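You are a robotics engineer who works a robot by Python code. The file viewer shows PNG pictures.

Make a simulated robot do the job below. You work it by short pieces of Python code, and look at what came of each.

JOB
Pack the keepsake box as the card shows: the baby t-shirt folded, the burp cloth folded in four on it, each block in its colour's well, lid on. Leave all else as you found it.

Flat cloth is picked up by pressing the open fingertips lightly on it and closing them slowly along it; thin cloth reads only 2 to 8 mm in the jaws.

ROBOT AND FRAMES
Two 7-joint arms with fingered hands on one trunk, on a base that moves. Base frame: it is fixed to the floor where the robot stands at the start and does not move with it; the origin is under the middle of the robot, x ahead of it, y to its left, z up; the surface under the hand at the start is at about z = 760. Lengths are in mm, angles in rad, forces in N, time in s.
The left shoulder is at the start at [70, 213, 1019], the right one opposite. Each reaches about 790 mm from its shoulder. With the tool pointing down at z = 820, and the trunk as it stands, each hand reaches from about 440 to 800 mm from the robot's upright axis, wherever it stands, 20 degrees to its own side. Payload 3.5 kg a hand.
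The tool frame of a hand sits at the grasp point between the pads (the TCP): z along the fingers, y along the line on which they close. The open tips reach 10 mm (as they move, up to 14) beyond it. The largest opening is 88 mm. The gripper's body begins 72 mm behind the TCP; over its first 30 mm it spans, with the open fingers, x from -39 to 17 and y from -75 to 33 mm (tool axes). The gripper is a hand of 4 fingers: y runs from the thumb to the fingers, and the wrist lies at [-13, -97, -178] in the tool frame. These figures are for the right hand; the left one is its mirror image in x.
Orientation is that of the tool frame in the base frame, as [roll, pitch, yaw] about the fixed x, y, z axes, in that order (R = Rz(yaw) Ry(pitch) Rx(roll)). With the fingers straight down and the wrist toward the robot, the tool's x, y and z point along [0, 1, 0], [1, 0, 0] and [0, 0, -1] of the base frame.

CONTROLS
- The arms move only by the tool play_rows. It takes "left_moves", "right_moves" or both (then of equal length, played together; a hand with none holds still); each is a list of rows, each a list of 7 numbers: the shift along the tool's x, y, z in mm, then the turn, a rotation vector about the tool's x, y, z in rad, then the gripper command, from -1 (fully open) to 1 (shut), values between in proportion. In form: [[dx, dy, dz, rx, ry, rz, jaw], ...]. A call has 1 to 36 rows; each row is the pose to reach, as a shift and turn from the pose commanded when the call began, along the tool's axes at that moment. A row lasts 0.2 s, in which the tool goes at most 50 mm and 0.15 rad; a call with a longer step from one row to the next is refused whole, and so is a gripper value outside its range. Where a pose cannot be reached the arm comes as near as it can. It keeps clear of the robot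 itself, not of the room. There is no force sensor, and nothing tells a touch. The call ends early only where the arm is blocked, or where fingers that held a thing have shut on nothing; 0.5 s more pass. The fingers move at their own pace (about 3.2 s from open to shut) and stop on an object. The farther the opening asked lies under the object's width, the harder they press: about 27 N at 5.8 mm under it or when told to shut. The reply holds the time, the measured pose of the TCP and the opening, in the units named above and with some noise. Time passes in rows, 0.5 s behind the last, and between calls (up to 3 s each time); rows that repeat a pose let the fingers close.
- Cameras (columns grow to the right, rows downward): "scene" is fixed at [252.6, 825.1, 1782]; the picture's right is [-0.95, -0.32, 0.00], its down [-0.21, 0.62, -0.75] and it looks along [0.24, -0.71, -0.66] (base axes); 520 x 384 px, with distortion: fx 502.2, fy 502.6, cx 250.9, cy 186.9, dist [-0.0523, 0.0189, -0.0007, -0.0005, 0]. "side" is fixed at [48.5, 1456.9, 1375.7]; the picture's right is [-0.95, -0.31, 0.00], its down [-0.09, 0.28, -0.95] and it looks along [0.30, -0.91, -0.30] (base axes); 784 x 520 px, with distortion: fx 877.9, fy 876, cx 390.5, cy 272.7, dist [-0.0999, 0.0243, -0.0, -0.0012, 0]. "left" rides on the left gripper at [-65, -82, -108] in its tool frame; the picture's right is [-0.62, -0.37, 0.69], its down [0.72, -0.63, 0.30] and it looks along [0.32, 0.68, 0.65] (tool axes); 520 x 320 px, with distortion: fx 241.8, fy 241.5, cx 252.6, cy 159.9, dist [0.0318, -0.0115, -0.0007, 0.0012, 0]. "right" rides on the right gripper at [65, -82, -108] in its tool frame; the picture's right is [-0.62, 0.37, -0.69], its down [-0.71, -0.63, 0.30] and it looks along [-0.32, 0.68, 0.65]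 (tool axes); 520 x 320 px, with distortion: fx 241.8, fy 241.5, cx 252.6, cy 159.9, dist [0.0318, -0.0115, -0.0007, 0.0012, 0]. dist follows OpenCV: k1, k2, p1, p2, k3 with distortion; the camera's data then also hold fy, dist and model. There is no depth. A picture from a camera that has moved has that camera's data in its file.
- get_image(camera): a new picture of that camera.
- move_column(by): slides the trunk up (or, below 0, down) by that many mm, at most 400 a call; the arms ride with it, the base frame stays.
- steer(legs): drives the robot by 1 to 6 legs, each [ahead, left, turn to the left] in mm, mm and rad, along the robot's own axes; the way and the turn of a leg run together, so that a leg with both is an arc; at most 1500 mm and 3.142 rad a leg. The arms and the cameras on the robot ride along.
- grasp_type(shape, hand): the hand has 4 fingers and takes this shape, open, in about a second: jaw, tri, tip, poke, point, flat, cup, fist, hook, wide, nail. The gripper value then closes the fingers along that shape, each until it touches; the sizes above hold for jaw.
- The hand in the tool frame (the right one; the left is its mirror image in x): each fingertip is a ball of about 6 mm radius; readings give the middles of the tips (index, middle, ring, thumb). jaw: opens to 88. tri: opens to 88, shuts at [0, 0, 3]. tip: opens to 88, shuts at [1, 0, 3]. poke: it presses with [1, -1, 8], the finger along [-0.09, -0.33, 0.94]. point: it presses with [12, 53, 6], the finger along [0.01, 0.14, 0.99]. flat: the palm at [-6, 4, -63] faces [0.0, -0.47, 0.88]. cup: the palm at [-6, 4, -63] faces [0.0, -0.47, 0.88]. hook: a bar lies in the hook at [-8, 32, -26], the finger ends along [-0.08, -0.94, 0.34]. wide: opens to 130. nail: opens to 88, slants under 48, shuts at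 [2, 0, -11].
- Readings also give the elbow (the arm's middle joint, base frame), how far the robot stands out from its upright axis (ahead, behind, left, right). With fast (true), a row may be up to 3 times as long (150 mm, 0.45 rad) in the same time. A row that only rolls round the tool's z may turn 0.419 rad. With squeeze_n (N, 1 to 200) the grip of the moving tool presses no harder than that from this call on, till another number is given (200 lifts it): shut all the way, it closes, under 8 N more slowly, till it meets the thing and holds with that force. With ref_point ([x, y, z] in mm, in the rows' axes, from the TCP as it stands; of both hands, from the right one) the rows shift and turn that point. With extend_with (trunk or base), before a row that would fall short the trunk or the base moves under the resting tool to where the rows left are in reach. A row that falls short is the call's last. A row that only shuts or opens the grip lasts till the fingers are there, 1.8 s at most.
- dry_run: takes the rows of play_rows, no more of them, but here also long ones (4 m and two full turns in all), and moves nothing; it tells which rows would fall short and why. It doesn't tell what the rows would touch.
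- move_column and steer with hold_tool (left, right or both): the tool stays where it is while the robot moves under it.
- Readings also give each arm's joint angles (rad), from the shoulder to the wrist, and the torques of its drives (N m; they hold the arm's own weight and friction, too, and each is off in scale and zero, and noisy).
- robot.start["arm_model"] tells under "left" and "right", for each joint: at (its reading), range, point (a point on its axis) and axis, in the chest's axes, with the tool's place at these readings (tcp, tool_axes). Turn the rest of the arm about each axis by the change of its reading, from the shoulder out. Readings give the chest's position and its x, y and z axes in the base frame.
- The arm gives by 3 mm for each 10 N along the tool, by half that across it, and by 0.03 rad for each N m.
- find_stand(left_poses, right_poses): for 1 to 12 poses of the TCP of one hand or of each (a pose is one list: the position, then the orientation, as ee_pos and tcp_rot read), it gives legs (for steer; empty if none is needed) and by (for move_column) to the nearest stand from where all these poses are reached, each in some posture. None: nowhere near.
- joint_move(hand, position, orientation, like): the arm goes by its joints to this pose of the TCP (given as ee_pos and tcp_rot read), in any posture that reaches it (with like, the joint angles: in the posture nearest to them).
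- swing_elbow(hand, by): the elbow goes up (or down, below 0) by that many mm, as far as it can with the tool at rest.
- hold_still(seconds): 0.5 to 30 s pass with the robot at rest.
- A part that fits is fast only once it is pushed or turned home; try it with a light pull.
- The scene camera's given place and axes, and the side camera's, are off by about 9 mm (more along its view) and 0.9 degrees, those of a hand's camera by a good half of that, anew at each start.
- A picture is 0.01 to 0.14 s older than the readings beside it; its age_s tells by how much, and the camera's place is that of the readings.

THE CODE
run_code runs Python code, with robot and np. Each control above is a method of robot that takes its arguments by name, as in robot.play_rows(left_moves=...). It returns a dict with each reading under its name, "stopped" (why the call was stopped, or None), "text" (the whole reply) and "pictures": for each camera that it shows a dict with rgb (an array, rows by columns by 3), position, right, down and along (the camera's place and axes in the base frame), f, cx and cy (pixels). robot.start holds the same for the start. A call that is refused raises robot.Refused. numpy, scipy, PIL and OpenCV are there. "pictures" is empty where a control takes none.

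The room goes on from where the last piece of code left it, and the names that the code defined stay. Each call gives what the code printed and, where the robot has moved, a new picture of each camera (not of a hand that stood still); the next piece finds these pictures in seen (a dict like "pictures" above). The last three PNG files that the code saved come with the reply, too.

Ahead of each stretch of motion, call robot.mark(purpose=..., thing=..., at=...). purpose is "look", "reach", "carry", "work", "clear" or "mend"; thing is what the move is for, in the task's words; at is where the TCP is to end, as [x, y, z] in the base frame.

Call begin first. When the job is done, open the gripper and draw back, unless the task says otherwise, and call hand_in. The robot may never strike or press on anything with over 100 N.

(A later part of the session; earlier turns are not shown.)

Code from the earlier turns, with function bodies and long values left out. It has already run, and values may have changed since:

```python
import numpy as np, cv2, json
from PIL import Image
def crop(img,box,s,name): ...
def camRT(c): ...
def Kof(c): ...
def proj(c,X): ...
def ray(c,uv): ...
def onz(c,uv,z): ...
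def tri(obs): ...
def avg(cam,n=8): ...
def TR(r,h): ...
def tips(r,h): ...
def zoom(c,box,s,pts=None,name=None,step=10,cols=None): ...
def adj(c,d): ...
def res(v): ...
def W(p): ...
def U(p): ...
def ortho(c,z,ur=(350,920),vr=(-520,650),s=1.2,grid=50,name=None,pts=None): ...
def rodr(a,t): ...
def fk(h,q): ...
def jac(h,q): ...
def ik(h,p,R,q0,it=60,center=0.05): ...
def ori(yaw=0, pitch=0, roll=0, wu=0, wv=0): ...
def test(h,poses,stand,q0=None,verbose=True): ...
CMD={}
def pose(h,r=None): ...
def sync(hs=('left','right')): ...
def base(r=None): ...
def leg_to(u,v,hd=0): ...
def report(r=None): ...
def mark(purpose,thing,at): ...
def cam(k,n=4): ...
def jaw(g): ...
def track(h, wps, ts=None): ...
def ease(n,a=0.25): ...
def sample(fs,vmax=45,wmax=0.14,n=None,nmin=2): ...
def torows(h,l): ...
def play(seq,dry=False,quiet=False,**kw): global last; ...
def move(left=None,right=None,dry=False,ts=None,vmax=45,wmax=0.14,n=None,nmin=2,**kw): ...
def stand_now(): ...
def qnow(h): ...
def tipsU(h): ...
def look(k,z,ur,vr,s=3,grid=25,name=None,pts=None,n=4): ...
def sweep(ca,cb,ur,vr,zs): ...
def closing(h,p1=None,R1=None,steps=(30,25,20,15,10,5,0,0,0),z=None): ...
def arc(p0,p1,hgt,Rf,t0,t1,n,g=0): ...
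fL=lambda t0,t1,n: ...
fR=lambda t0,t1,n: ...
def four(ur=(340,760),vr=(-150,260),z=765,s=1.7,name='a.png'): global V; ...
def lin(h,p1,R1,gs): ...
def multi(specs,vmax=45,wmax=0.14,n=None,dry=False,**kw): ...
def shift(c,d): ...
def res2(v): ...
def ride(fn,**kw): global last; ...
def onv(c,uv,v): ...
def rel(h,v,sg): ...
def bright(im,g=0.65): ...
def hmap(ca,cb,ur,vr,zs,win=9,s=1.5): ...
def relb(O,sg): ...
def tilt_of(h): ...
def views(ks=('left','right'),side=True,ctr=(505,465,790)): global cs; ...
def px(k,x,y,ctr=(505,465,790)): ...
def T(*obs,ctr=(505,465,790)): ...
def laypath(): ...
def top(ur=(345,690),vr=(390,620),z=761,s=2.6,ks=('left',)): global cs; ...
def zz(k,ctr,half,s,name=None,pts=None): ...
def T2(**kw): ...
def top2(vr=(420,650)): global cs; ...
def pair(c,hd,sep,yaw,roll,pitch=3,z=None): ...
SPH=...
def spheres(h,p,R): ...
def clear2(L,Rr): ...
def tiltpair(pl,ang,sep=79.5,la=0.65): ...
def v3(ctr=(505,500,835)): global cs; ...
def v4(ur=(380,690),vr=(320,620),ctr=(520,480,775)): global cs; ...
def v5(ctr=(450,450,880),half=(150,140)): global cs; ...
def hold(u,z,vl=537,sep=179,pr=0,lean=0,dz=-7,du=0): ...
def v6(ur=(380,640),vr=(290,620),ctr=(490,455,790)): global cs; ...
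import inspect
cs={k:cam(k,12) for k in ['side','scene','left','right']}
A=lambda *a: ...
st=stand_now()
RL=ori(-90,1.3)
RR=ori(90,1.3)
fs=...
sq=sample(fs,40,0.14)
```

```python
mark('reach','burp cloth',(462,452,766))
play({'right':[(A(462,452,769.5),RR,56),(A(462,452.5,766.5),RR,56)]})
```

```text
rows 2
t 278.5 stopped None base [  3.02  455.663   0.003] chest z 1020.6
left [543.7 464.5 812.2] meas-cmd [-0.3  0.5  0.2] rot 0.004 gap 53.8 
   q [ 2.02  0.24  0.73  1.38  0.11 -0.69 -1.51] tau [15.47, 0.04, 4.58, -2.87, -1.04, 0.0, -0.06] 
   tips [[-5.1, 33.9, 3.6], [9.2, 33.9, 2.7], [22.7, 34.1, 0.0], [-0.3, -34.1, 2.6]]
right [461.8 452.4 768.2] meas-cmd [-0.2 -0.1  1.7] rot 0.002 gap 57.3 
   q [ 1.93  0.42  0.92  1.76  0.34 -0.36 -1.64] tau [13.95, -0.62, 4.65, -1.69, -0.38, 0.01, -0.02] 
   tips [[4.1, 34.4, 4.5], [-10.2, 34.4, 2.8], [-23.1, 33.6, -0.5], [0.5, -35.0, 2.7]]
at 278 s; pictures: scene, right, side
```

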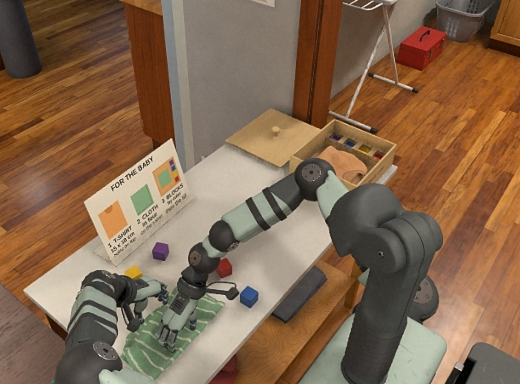

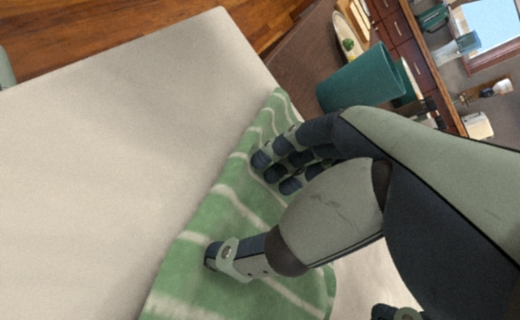

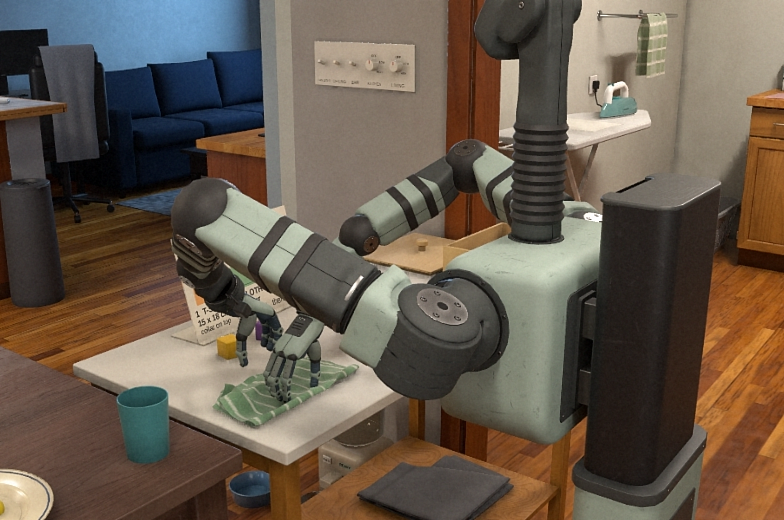

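```python
mark('reach','burp cloth',(462,452.5,766))
RR=ori(90,0.8)
play({'right':[(A(462,452.5,765.7),RR,g) for g in (52,47,42,37,32,27,22,17,12,7,2,0,0,0)]},squeeze_n=16)
v6()
```

```text
rows 14
t 282.9 stopped None base [  3.02  455.663   0.003] chest z 1020.5
left [543.5 464.5 812.4] meas-cmd [-0.5  0.5  0.4] rot 0.003 gap 53.8 
   q [ 2.02  0.24  0.73  1.38  0.11 -0.69 -1.51] tau [15.43, -0.64, 4.98, -3.01, -0.95, 0.03, 0.0] 
   tips [[-5.1, 33.9, 3.6], [9.2, 33.9, 2.7], [22.7, 34.1, 0.0], [-0.3, -34.1, 2.6]]
right [461.4 452.  766.9] meas-cmd [-0.6 -0.5  1.2] rot 0.006 gap 9.9 
   q [ 1.94  0.42  0.92  1.76  0.34 -0.35 -1.64] tau [13.74, -0.42, 5.21, -1.59, -0.35, 0.05, 0.02] 
   tips [[5.8, 10.8, 3.4], [-9.8, 10.0, 3.3], [-24.2, 6.5, 1.1], [1.2, -1.2, -1.0]]
at 283 s; pictures: scene, right, side, a.png, b.png, c.png
```

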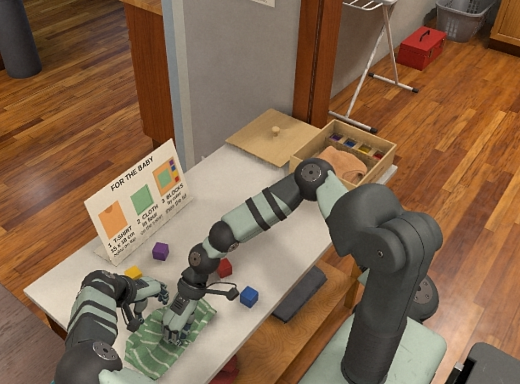

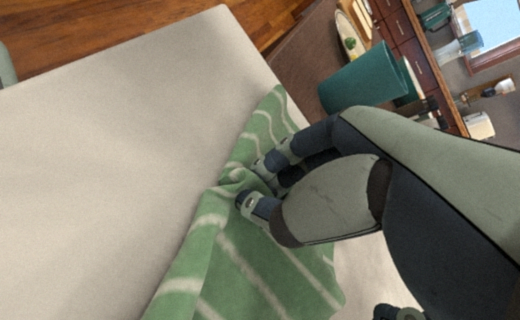

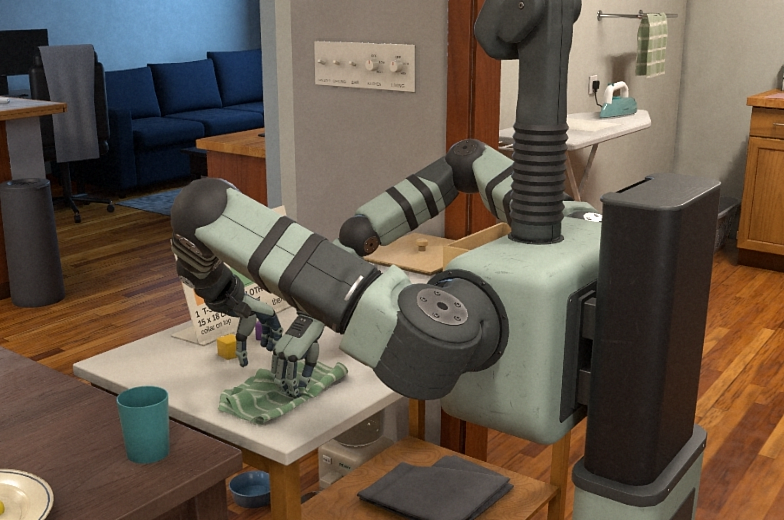

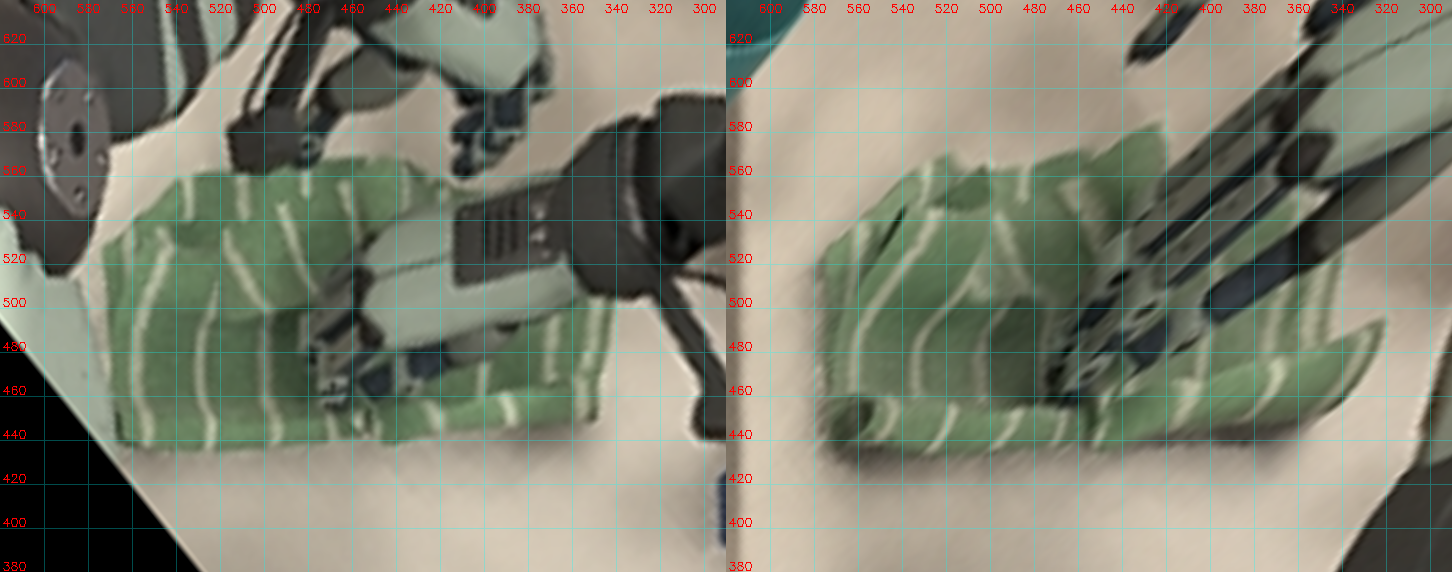

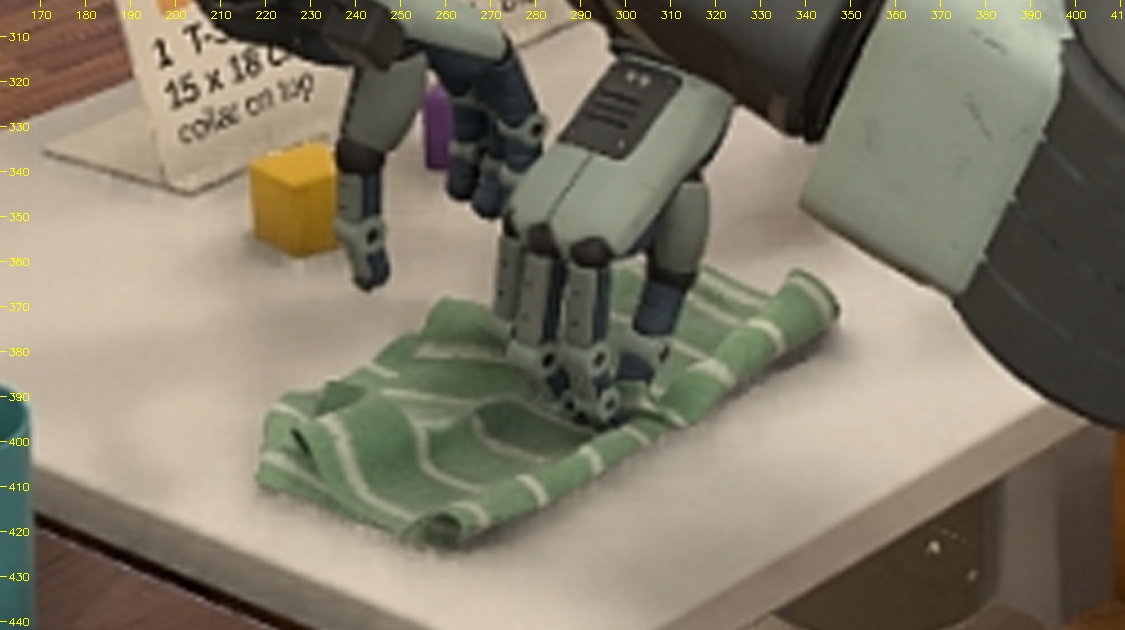

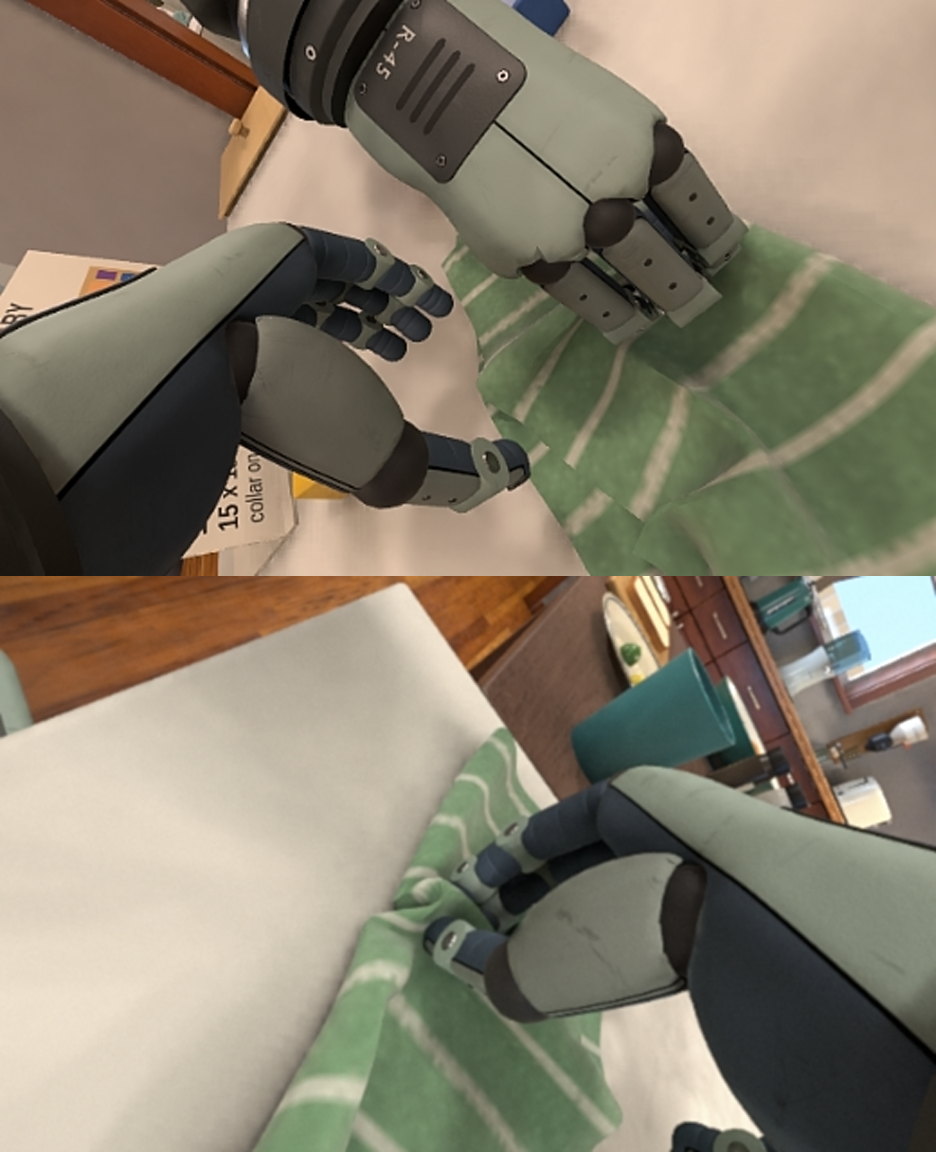

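```python
mark('work','burp cloth',(462,452.5,801))
move(right=[(A(462,452.5,801),RR,0)],vmax=10)
v6()
```

```text
rows 5
t 284.3 stopped None base [  3.114 455.695   0.003] chest z 1020.9
left [543.8 464.6 812.2] meas-cmd [-0.2  0.6  0.2] rot 0.003 gap 53.8 
   q [ 2.02  0.24  0.73  1.38  0.11 -0.69 -1.51] tau [15.68, -0.86, 4.54, -2.79, -0.95, 0.02, -0.01] 
   tips [[-5.1, 33.9, 3.6], [9.2, 33.9, 2.7], [22.7, 34.1, 0.0], [-0.3, -34.1, 2.6]]
right [461.9 451.  800.7] meas-cmd [-0.1 -1.5 -0.3] rot 0.004 gap 5.3 
   q [ 2.    0.45  0.97  1.78  0.4  -0.39 -1.61] tau [15.61, -0.04, 6.38, -1.8, -0.91, -0.07, 0.06] 
   tips [[6.1, 9.6, 4.1], [-10.3, 8.9, 2.9], [-22.7, 4.0, -0.7], [2.1, -1.7, -0.2]]
at 284 s; pictures: scene, right, side, a.png, b.png, c.png
```

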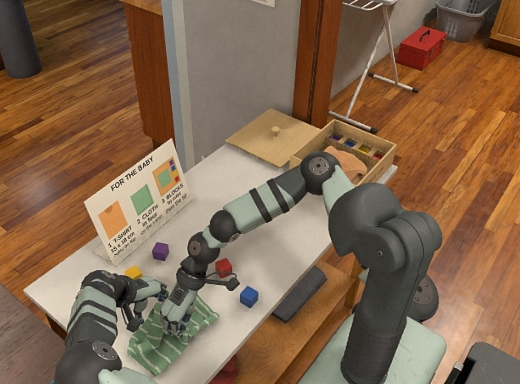

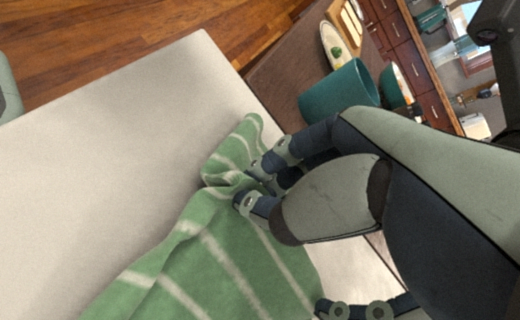

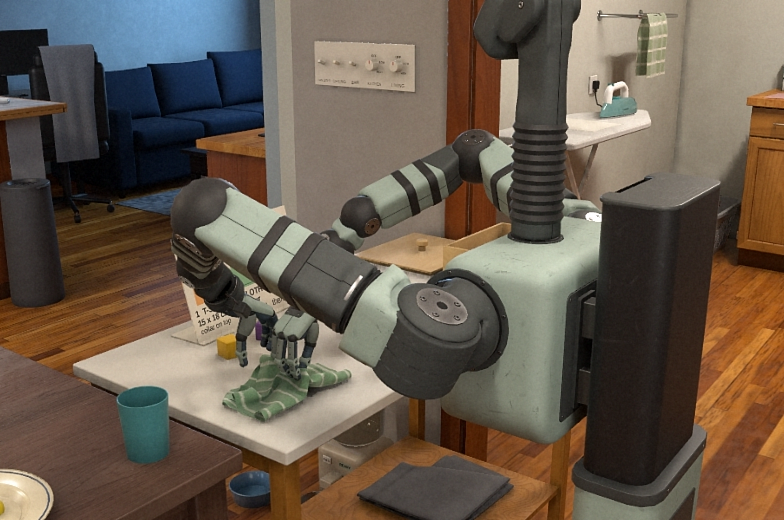

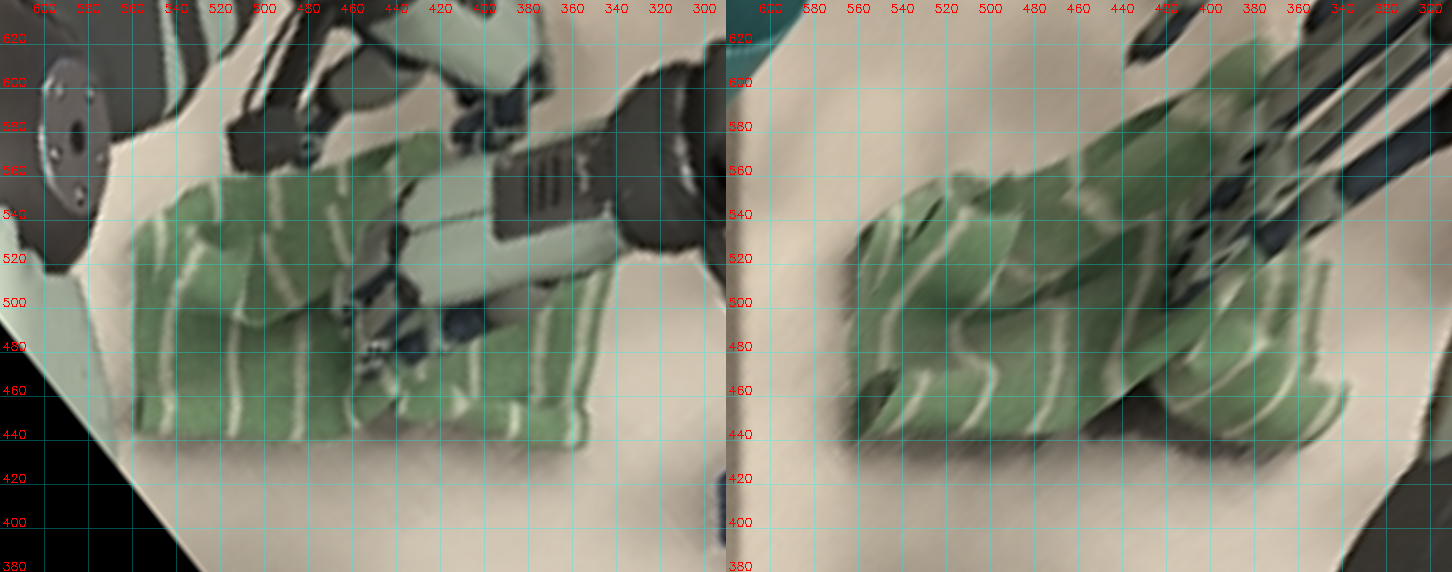

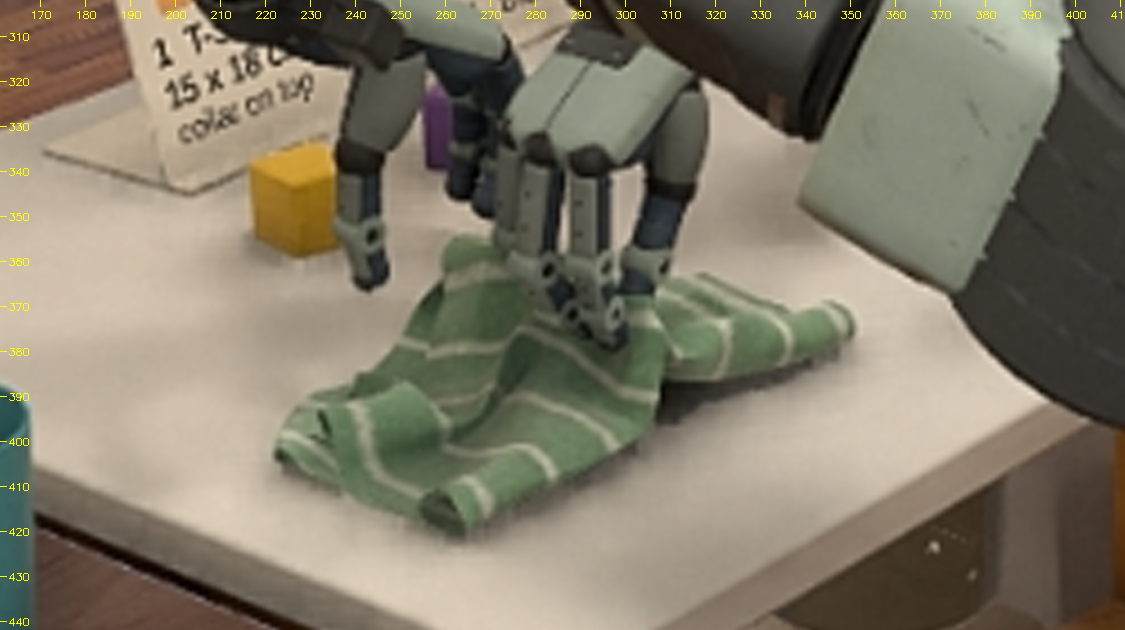

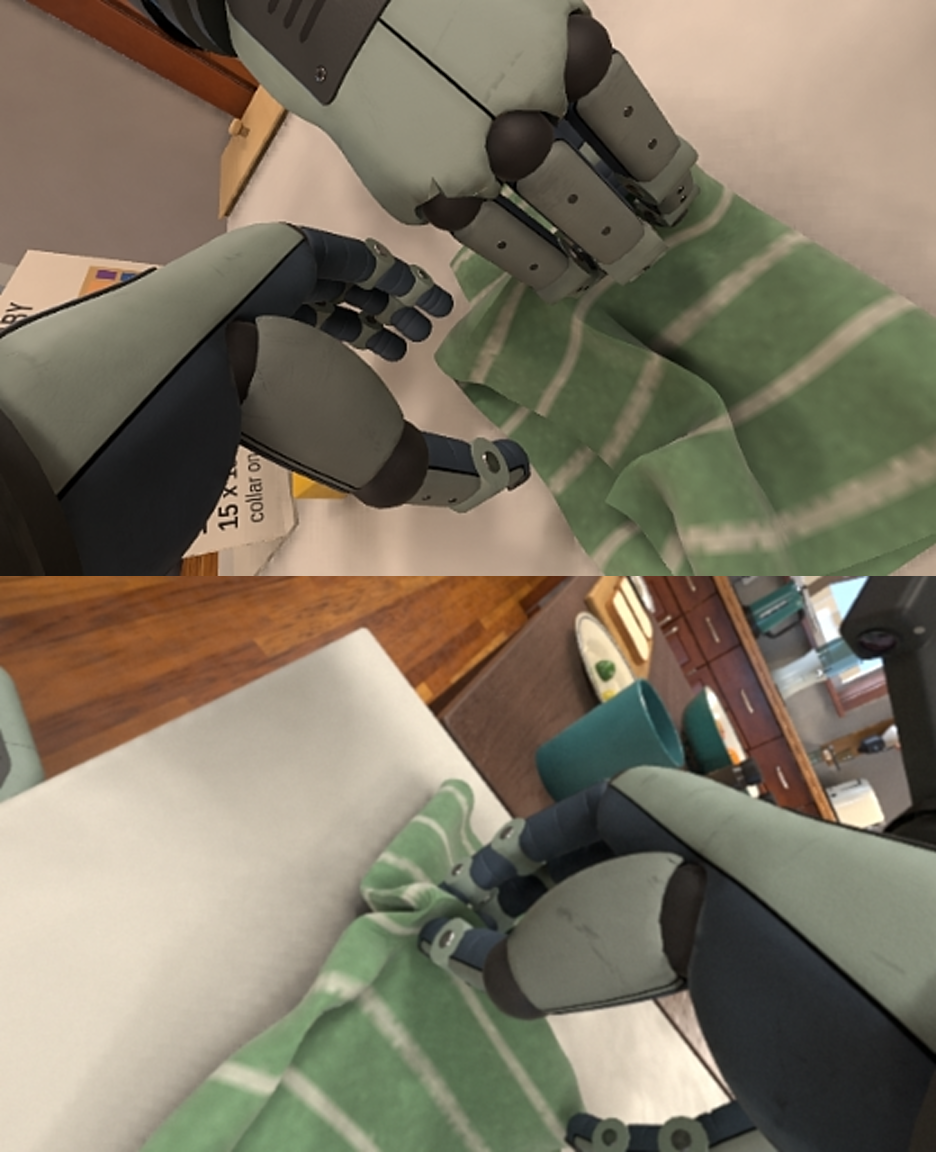

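```python
cs={k:cam(k,10) for k in ['side','scene','left','right']}
zz('side',(520,465,785),(50,36),11,'a.png')
zoom(cs['left'],(210,110,420,320),5,name='b.png',step=10)
zz('scene',(520,460,780),(48,40),10,'c.png')
```

```text
at 284 s; pictures: a.png, b.png, c.png
```

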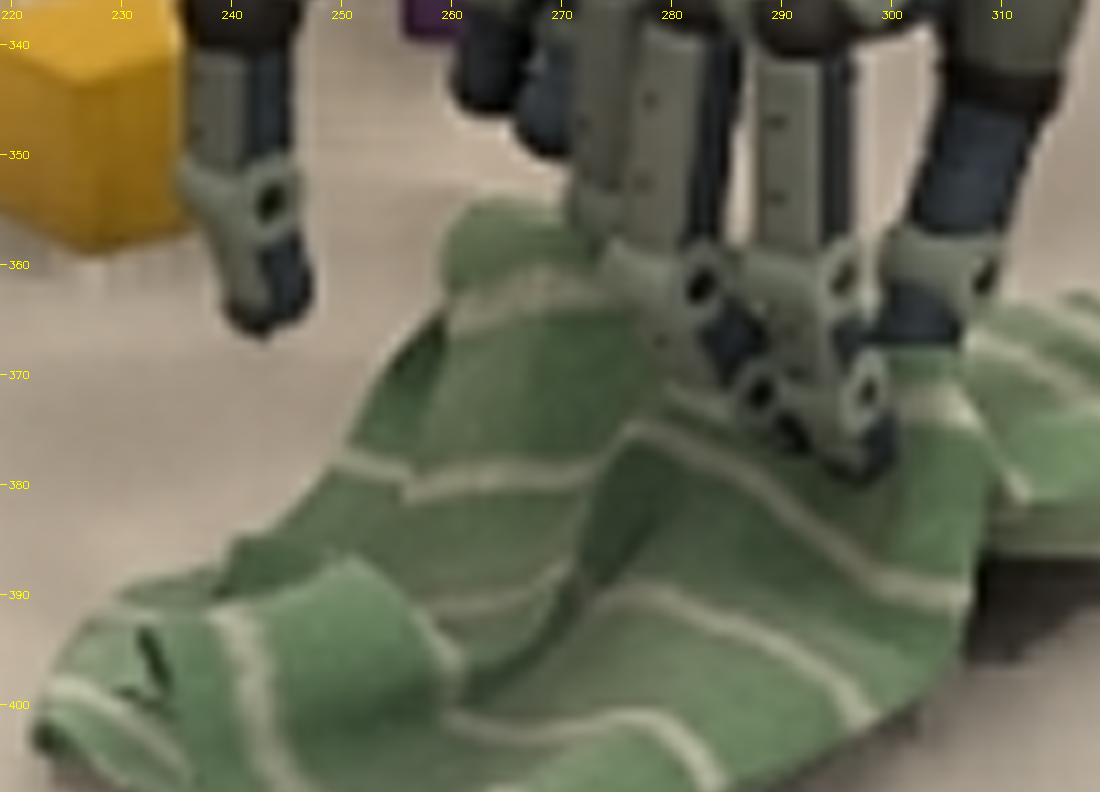

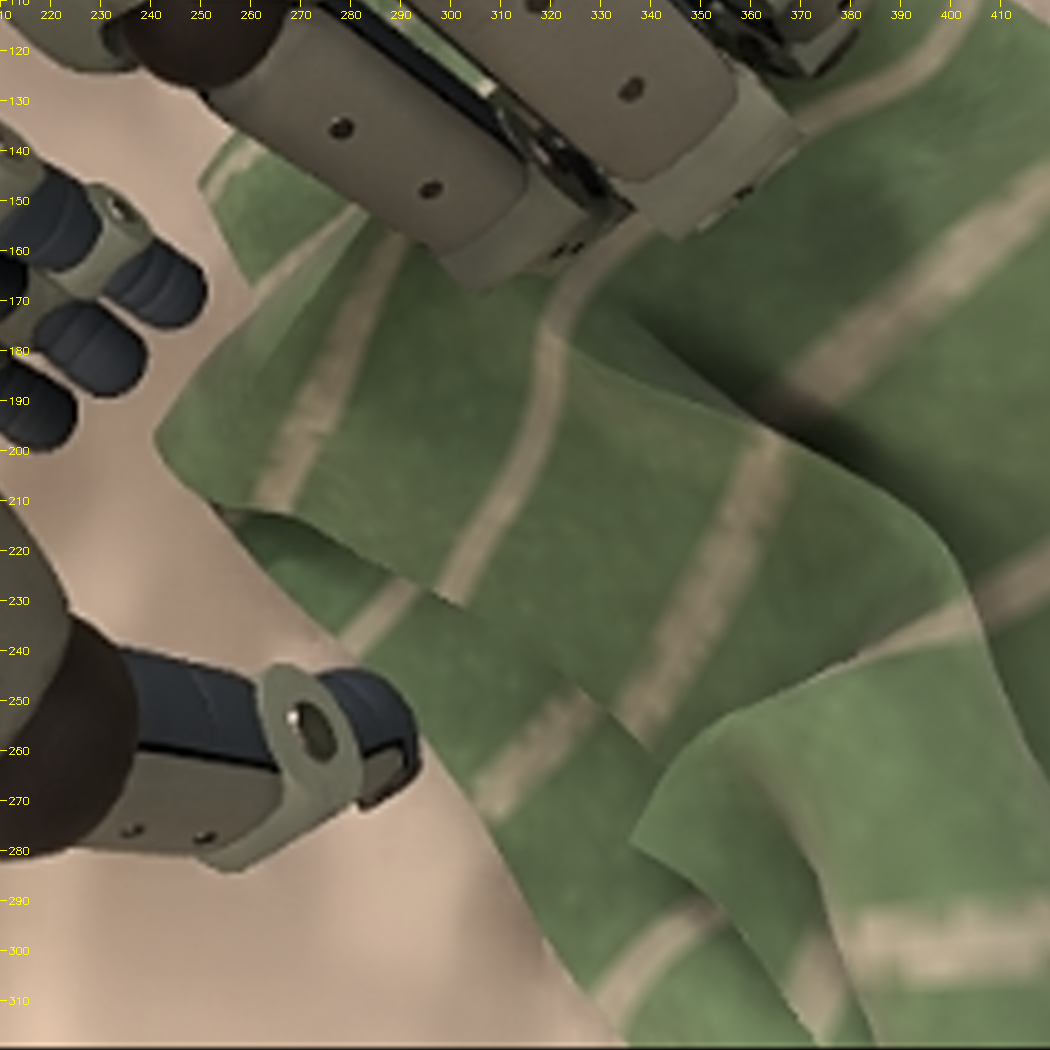

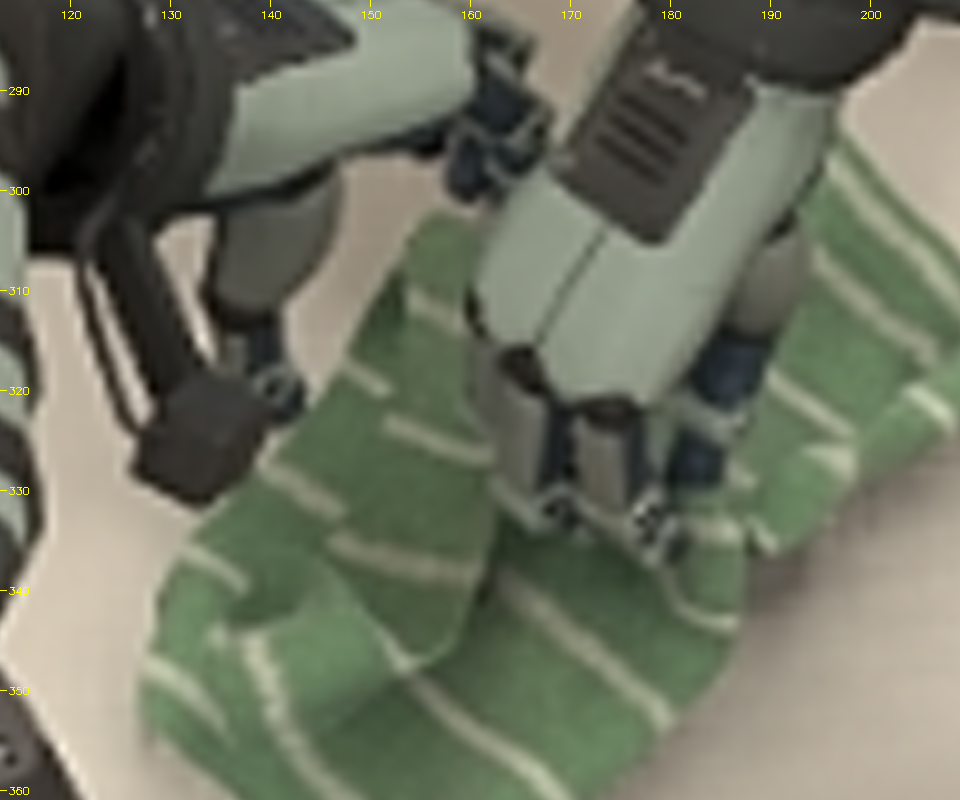

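```python
print('crest end'); T2(left=(243,194),side=(263,354),scene=(157,302.5))
print('top s5 end'); T2(left=(264,212),side=(260,365),scene=(154,311))
print('top s6 end'); T2(left=(300,230),side=(256,381),scene=(151.5,323))
print('top s7 end'); T2(left=(337,257),scene=(146,335))
print('low s6 end'); T2(left=(280,239),side=(249.5,378),scene=(147.5,317.5))
print('low s7 end'); T2(left=(307,273),scene=(139,328))
print('low s5 end'); T2(left=(255,213),side=(258,365))
print('s5 mid'); T2(left=(287,157),side=(273,361))
```

```text
crest end
[555.9 438.7 799.9] [1.2 2.3 1.2]
top s5 end
[553.5 452.6 784.9] [1.  0.1 1. ]
top s6 end
[545.3 471.8 764.9] [0.9 0.2 0.8]
top s7 end
[538.3 497.9 752.3] [0.7 0.7]
low s6 end
[565.2 466.  762.9] [0.6 0.7 1. ]
low s7 end
[568.6 491.9 745.4] [0.1 0.1]
low s5 end
[567.2 442.6 778.2] [0.9 0.9]
s5 mid
[507.6 461.7 811.2] [5.4 5.4]
at 284 s; pictures: none, as the robot has not moved
```

```python
def thumbpose(p,R,g): return np.array(p,float)-R@A(0,-(g/2+6.5),2.7)
R28=ori(-90,28)
p1=thumbpose((536,478,764),R28,48); print(p1)
mark('reach','burp cloth',p1)
fs={'left':track('left',[(thumbpose((538,488,786),ori(-90,16),52),ori(-90,16),52),(p1,R28,48)],[0.5,1])}
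sq=sample(fs,12,0.1)
rr=[CMD['right']]*len(sq['left'])
cl=clear2(sq['left'],rr); print(cl)
test('left',[(p1,R28)],stand_now(),qnow('left'))
if min(cl)>5:
    play(sq); 
    cs={k:cam(k,8) for k in ['side','scene','left','right']}
    zz('side',(520,465,785),(50,36),11,'a.png')
    zoom(cs['left'],(180,110,420,320),4.5,name='b.png',step=10)
    zz('scene',(520,460,780),(48,40),10,'c.png')
```

```text
[536.    452.338 780.703]
[19, 17, 16, 15, 14, 15, 15]
left [536. 452. 781.] err 0.0 0.000 q [ 1.67  0.45  0.89  1.31 -0.23 -0.7  -1.62] marg 0.85 j2 elbow [ 342.  778. 1031.]
rows 7
t 286.4 stopped None base [  3.114 455.695   0.003] chest z 1020.9
left [535.6 453.1 780.8] meas-cmd [-0.4  0.7  0.1] rot 0.003 gap 48.3 
   q [ 1.71  0.47  0.86  1.38 -0.25 -0.66 -1.61] tau [16.0, -1.47, 5.62, -1.2, -1.24, 0.03, 0.03] 
   tips [[-4.7, 30.0, 2.9], [9.3, 30.5, 2.9], [23.0, 31.5, 0.0], [0.1, -31.1, 1.5]]
right [461.9 451.2 800.7] meas-cmd [-0.1 -1.3 -0.3] rot 0.004 gap 5.3 
   q [ 2.    0.45  0.97  1.78  0.4  -0.39 -1.61] tau [15.0, -0.59, 6.65, -1.92, -0.97, -0.04, 0.02] 
   tips [[6.1, 9.6, 4.1], [-10.7, 8.2, 2.5], [-22.7, 4.0, -0.7], [2.1, -1.7, -0.2]]
at 286 s; pictures: scene, left, side, a.png, b.png, c.png
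```

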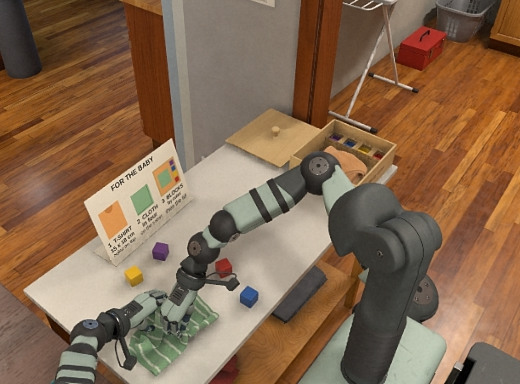

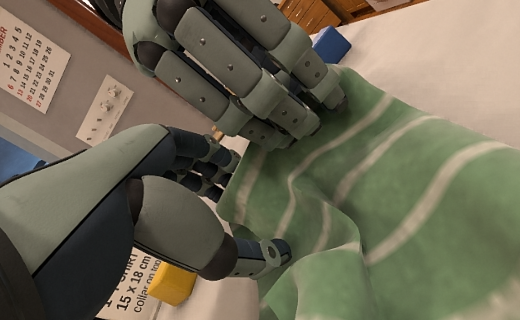

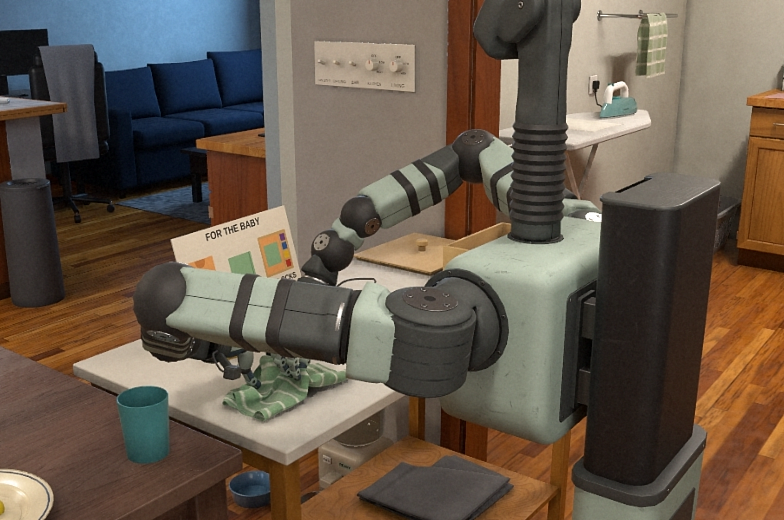

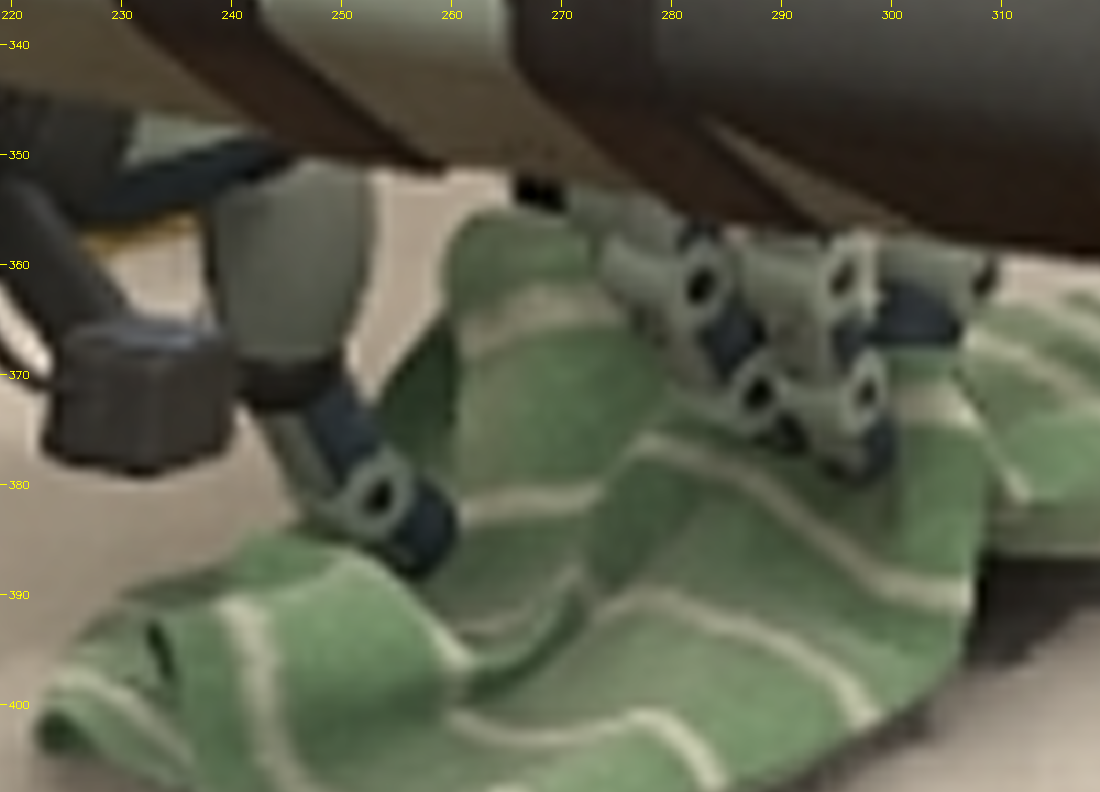

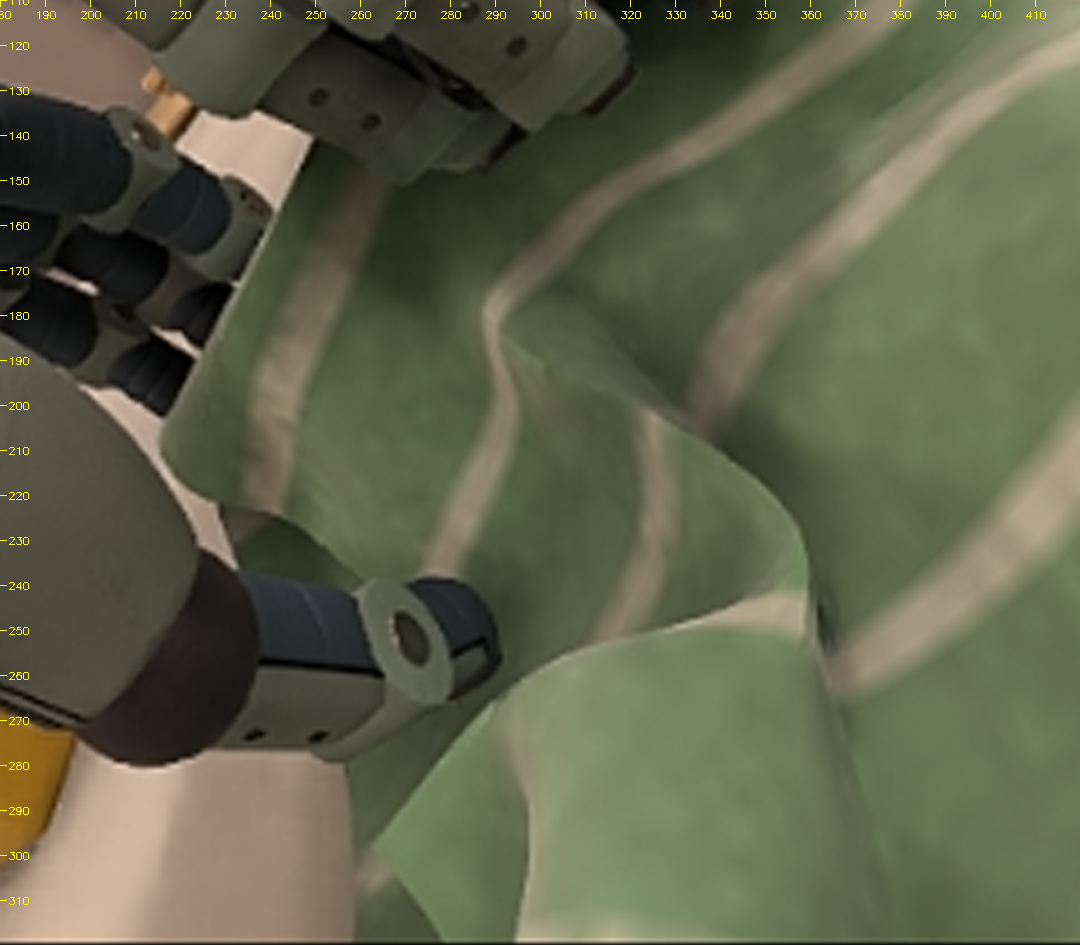

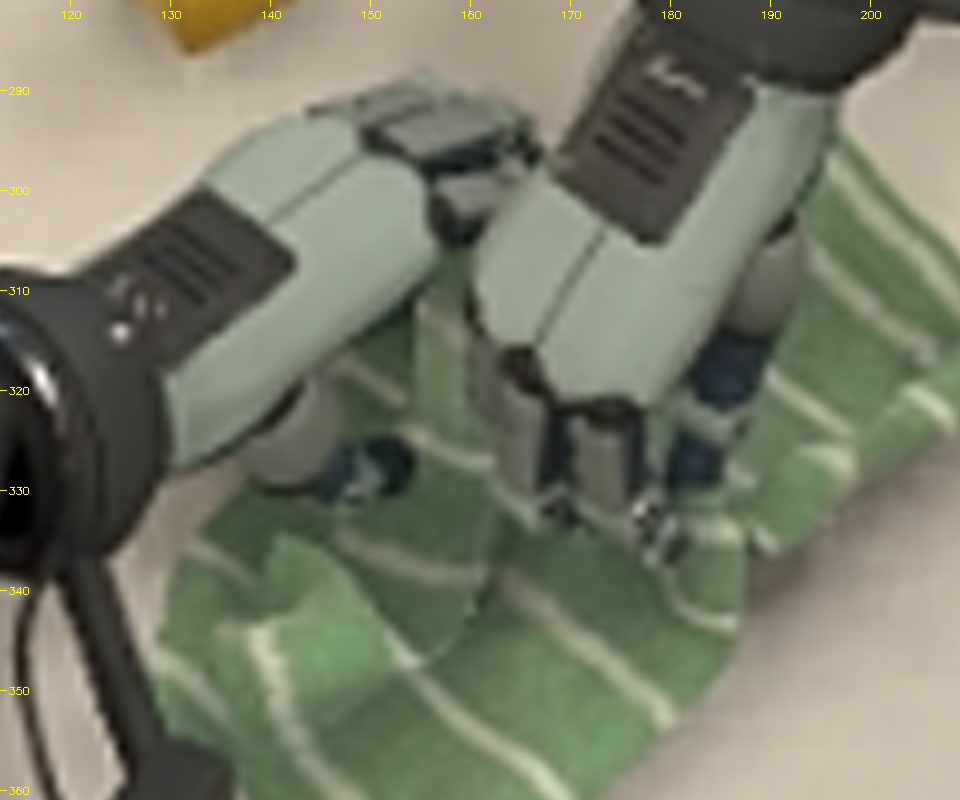

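```python
gs=[44,39,34,29,24,19,14,9,4,0,0,0]
L=[];Rr_=[]
for i,g in enumerate(gs):
    s=min(1,(i+1)/9); ge=max(g+2,6) if i<8 else 6
    R=ori(-90,28-12*s); L.append((thumbpose((535,478-6*s,763),R,ge),R,g)); Rr_.append((A(462,452.5+2*s,801-12*s),RR,0))
cl=clear2(L,Rr_); print(cl, L[-1][0])
mark('reach','burp cloth',L[-1][0])
if min(cl)>5:
    play({'left':L,'right':Rr_},squeeze_n=16)
    cs={k:cam(k,8) for k in ['side','scene','left','right']}
    zz('side',(510,465,785),(70,45),8,'a.png')
    zoom(cs['left'],(180,110,420,320),4.5,name='b.png',step=10)
    zz('scene',(510,460,780),(58,48),9,'c.png')
```

```text
[14, 13, 13, 13, 13, 13, 12, 12, 12, 12, 12, 12] [535.    463.612 768.214]
rows 12
t 289.6 stopped None base [  3.114 455.695   0.003] chest z 1020.9
left [534.7 464.3 768.9] meas-cmd [-0.3  0.7  0.7] rot 0.003 gap 3.0 
   q [ 1.81  0.41  0.8   1.41 -0.07 -0.62 -1.63] tau [15.43, -1.01, 4.91, -1.52, -0.97, 0.02, -0.03] 
   tips [[-6.4, 5.2, 3.9], [10.1, 6.3, 2.9], [22.6, 1.2, 1.2], [-1.7, -6.7, 0.6]]
right [461.6 453.9 788.9] meas-cmd [-0.4 -0.6 -0.1] rot 0.004 gap 5.3 
   q [ 1.97  0.43  0.96  1.77  0.39 -0.38 -1.62] tau [15.07, 0.12, 6.32, -1.74, -0.94, 0.01, 0.02] 
   tips [[6.1, 9.6, 4.1], [-10.7, 8.2, 2.5], [-22.7, 4.0, -0.7], [2.1, -1.7, -0.2]]
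at 290 s; pictures: scene, right, left, side, a.png, b.png, c.png
```

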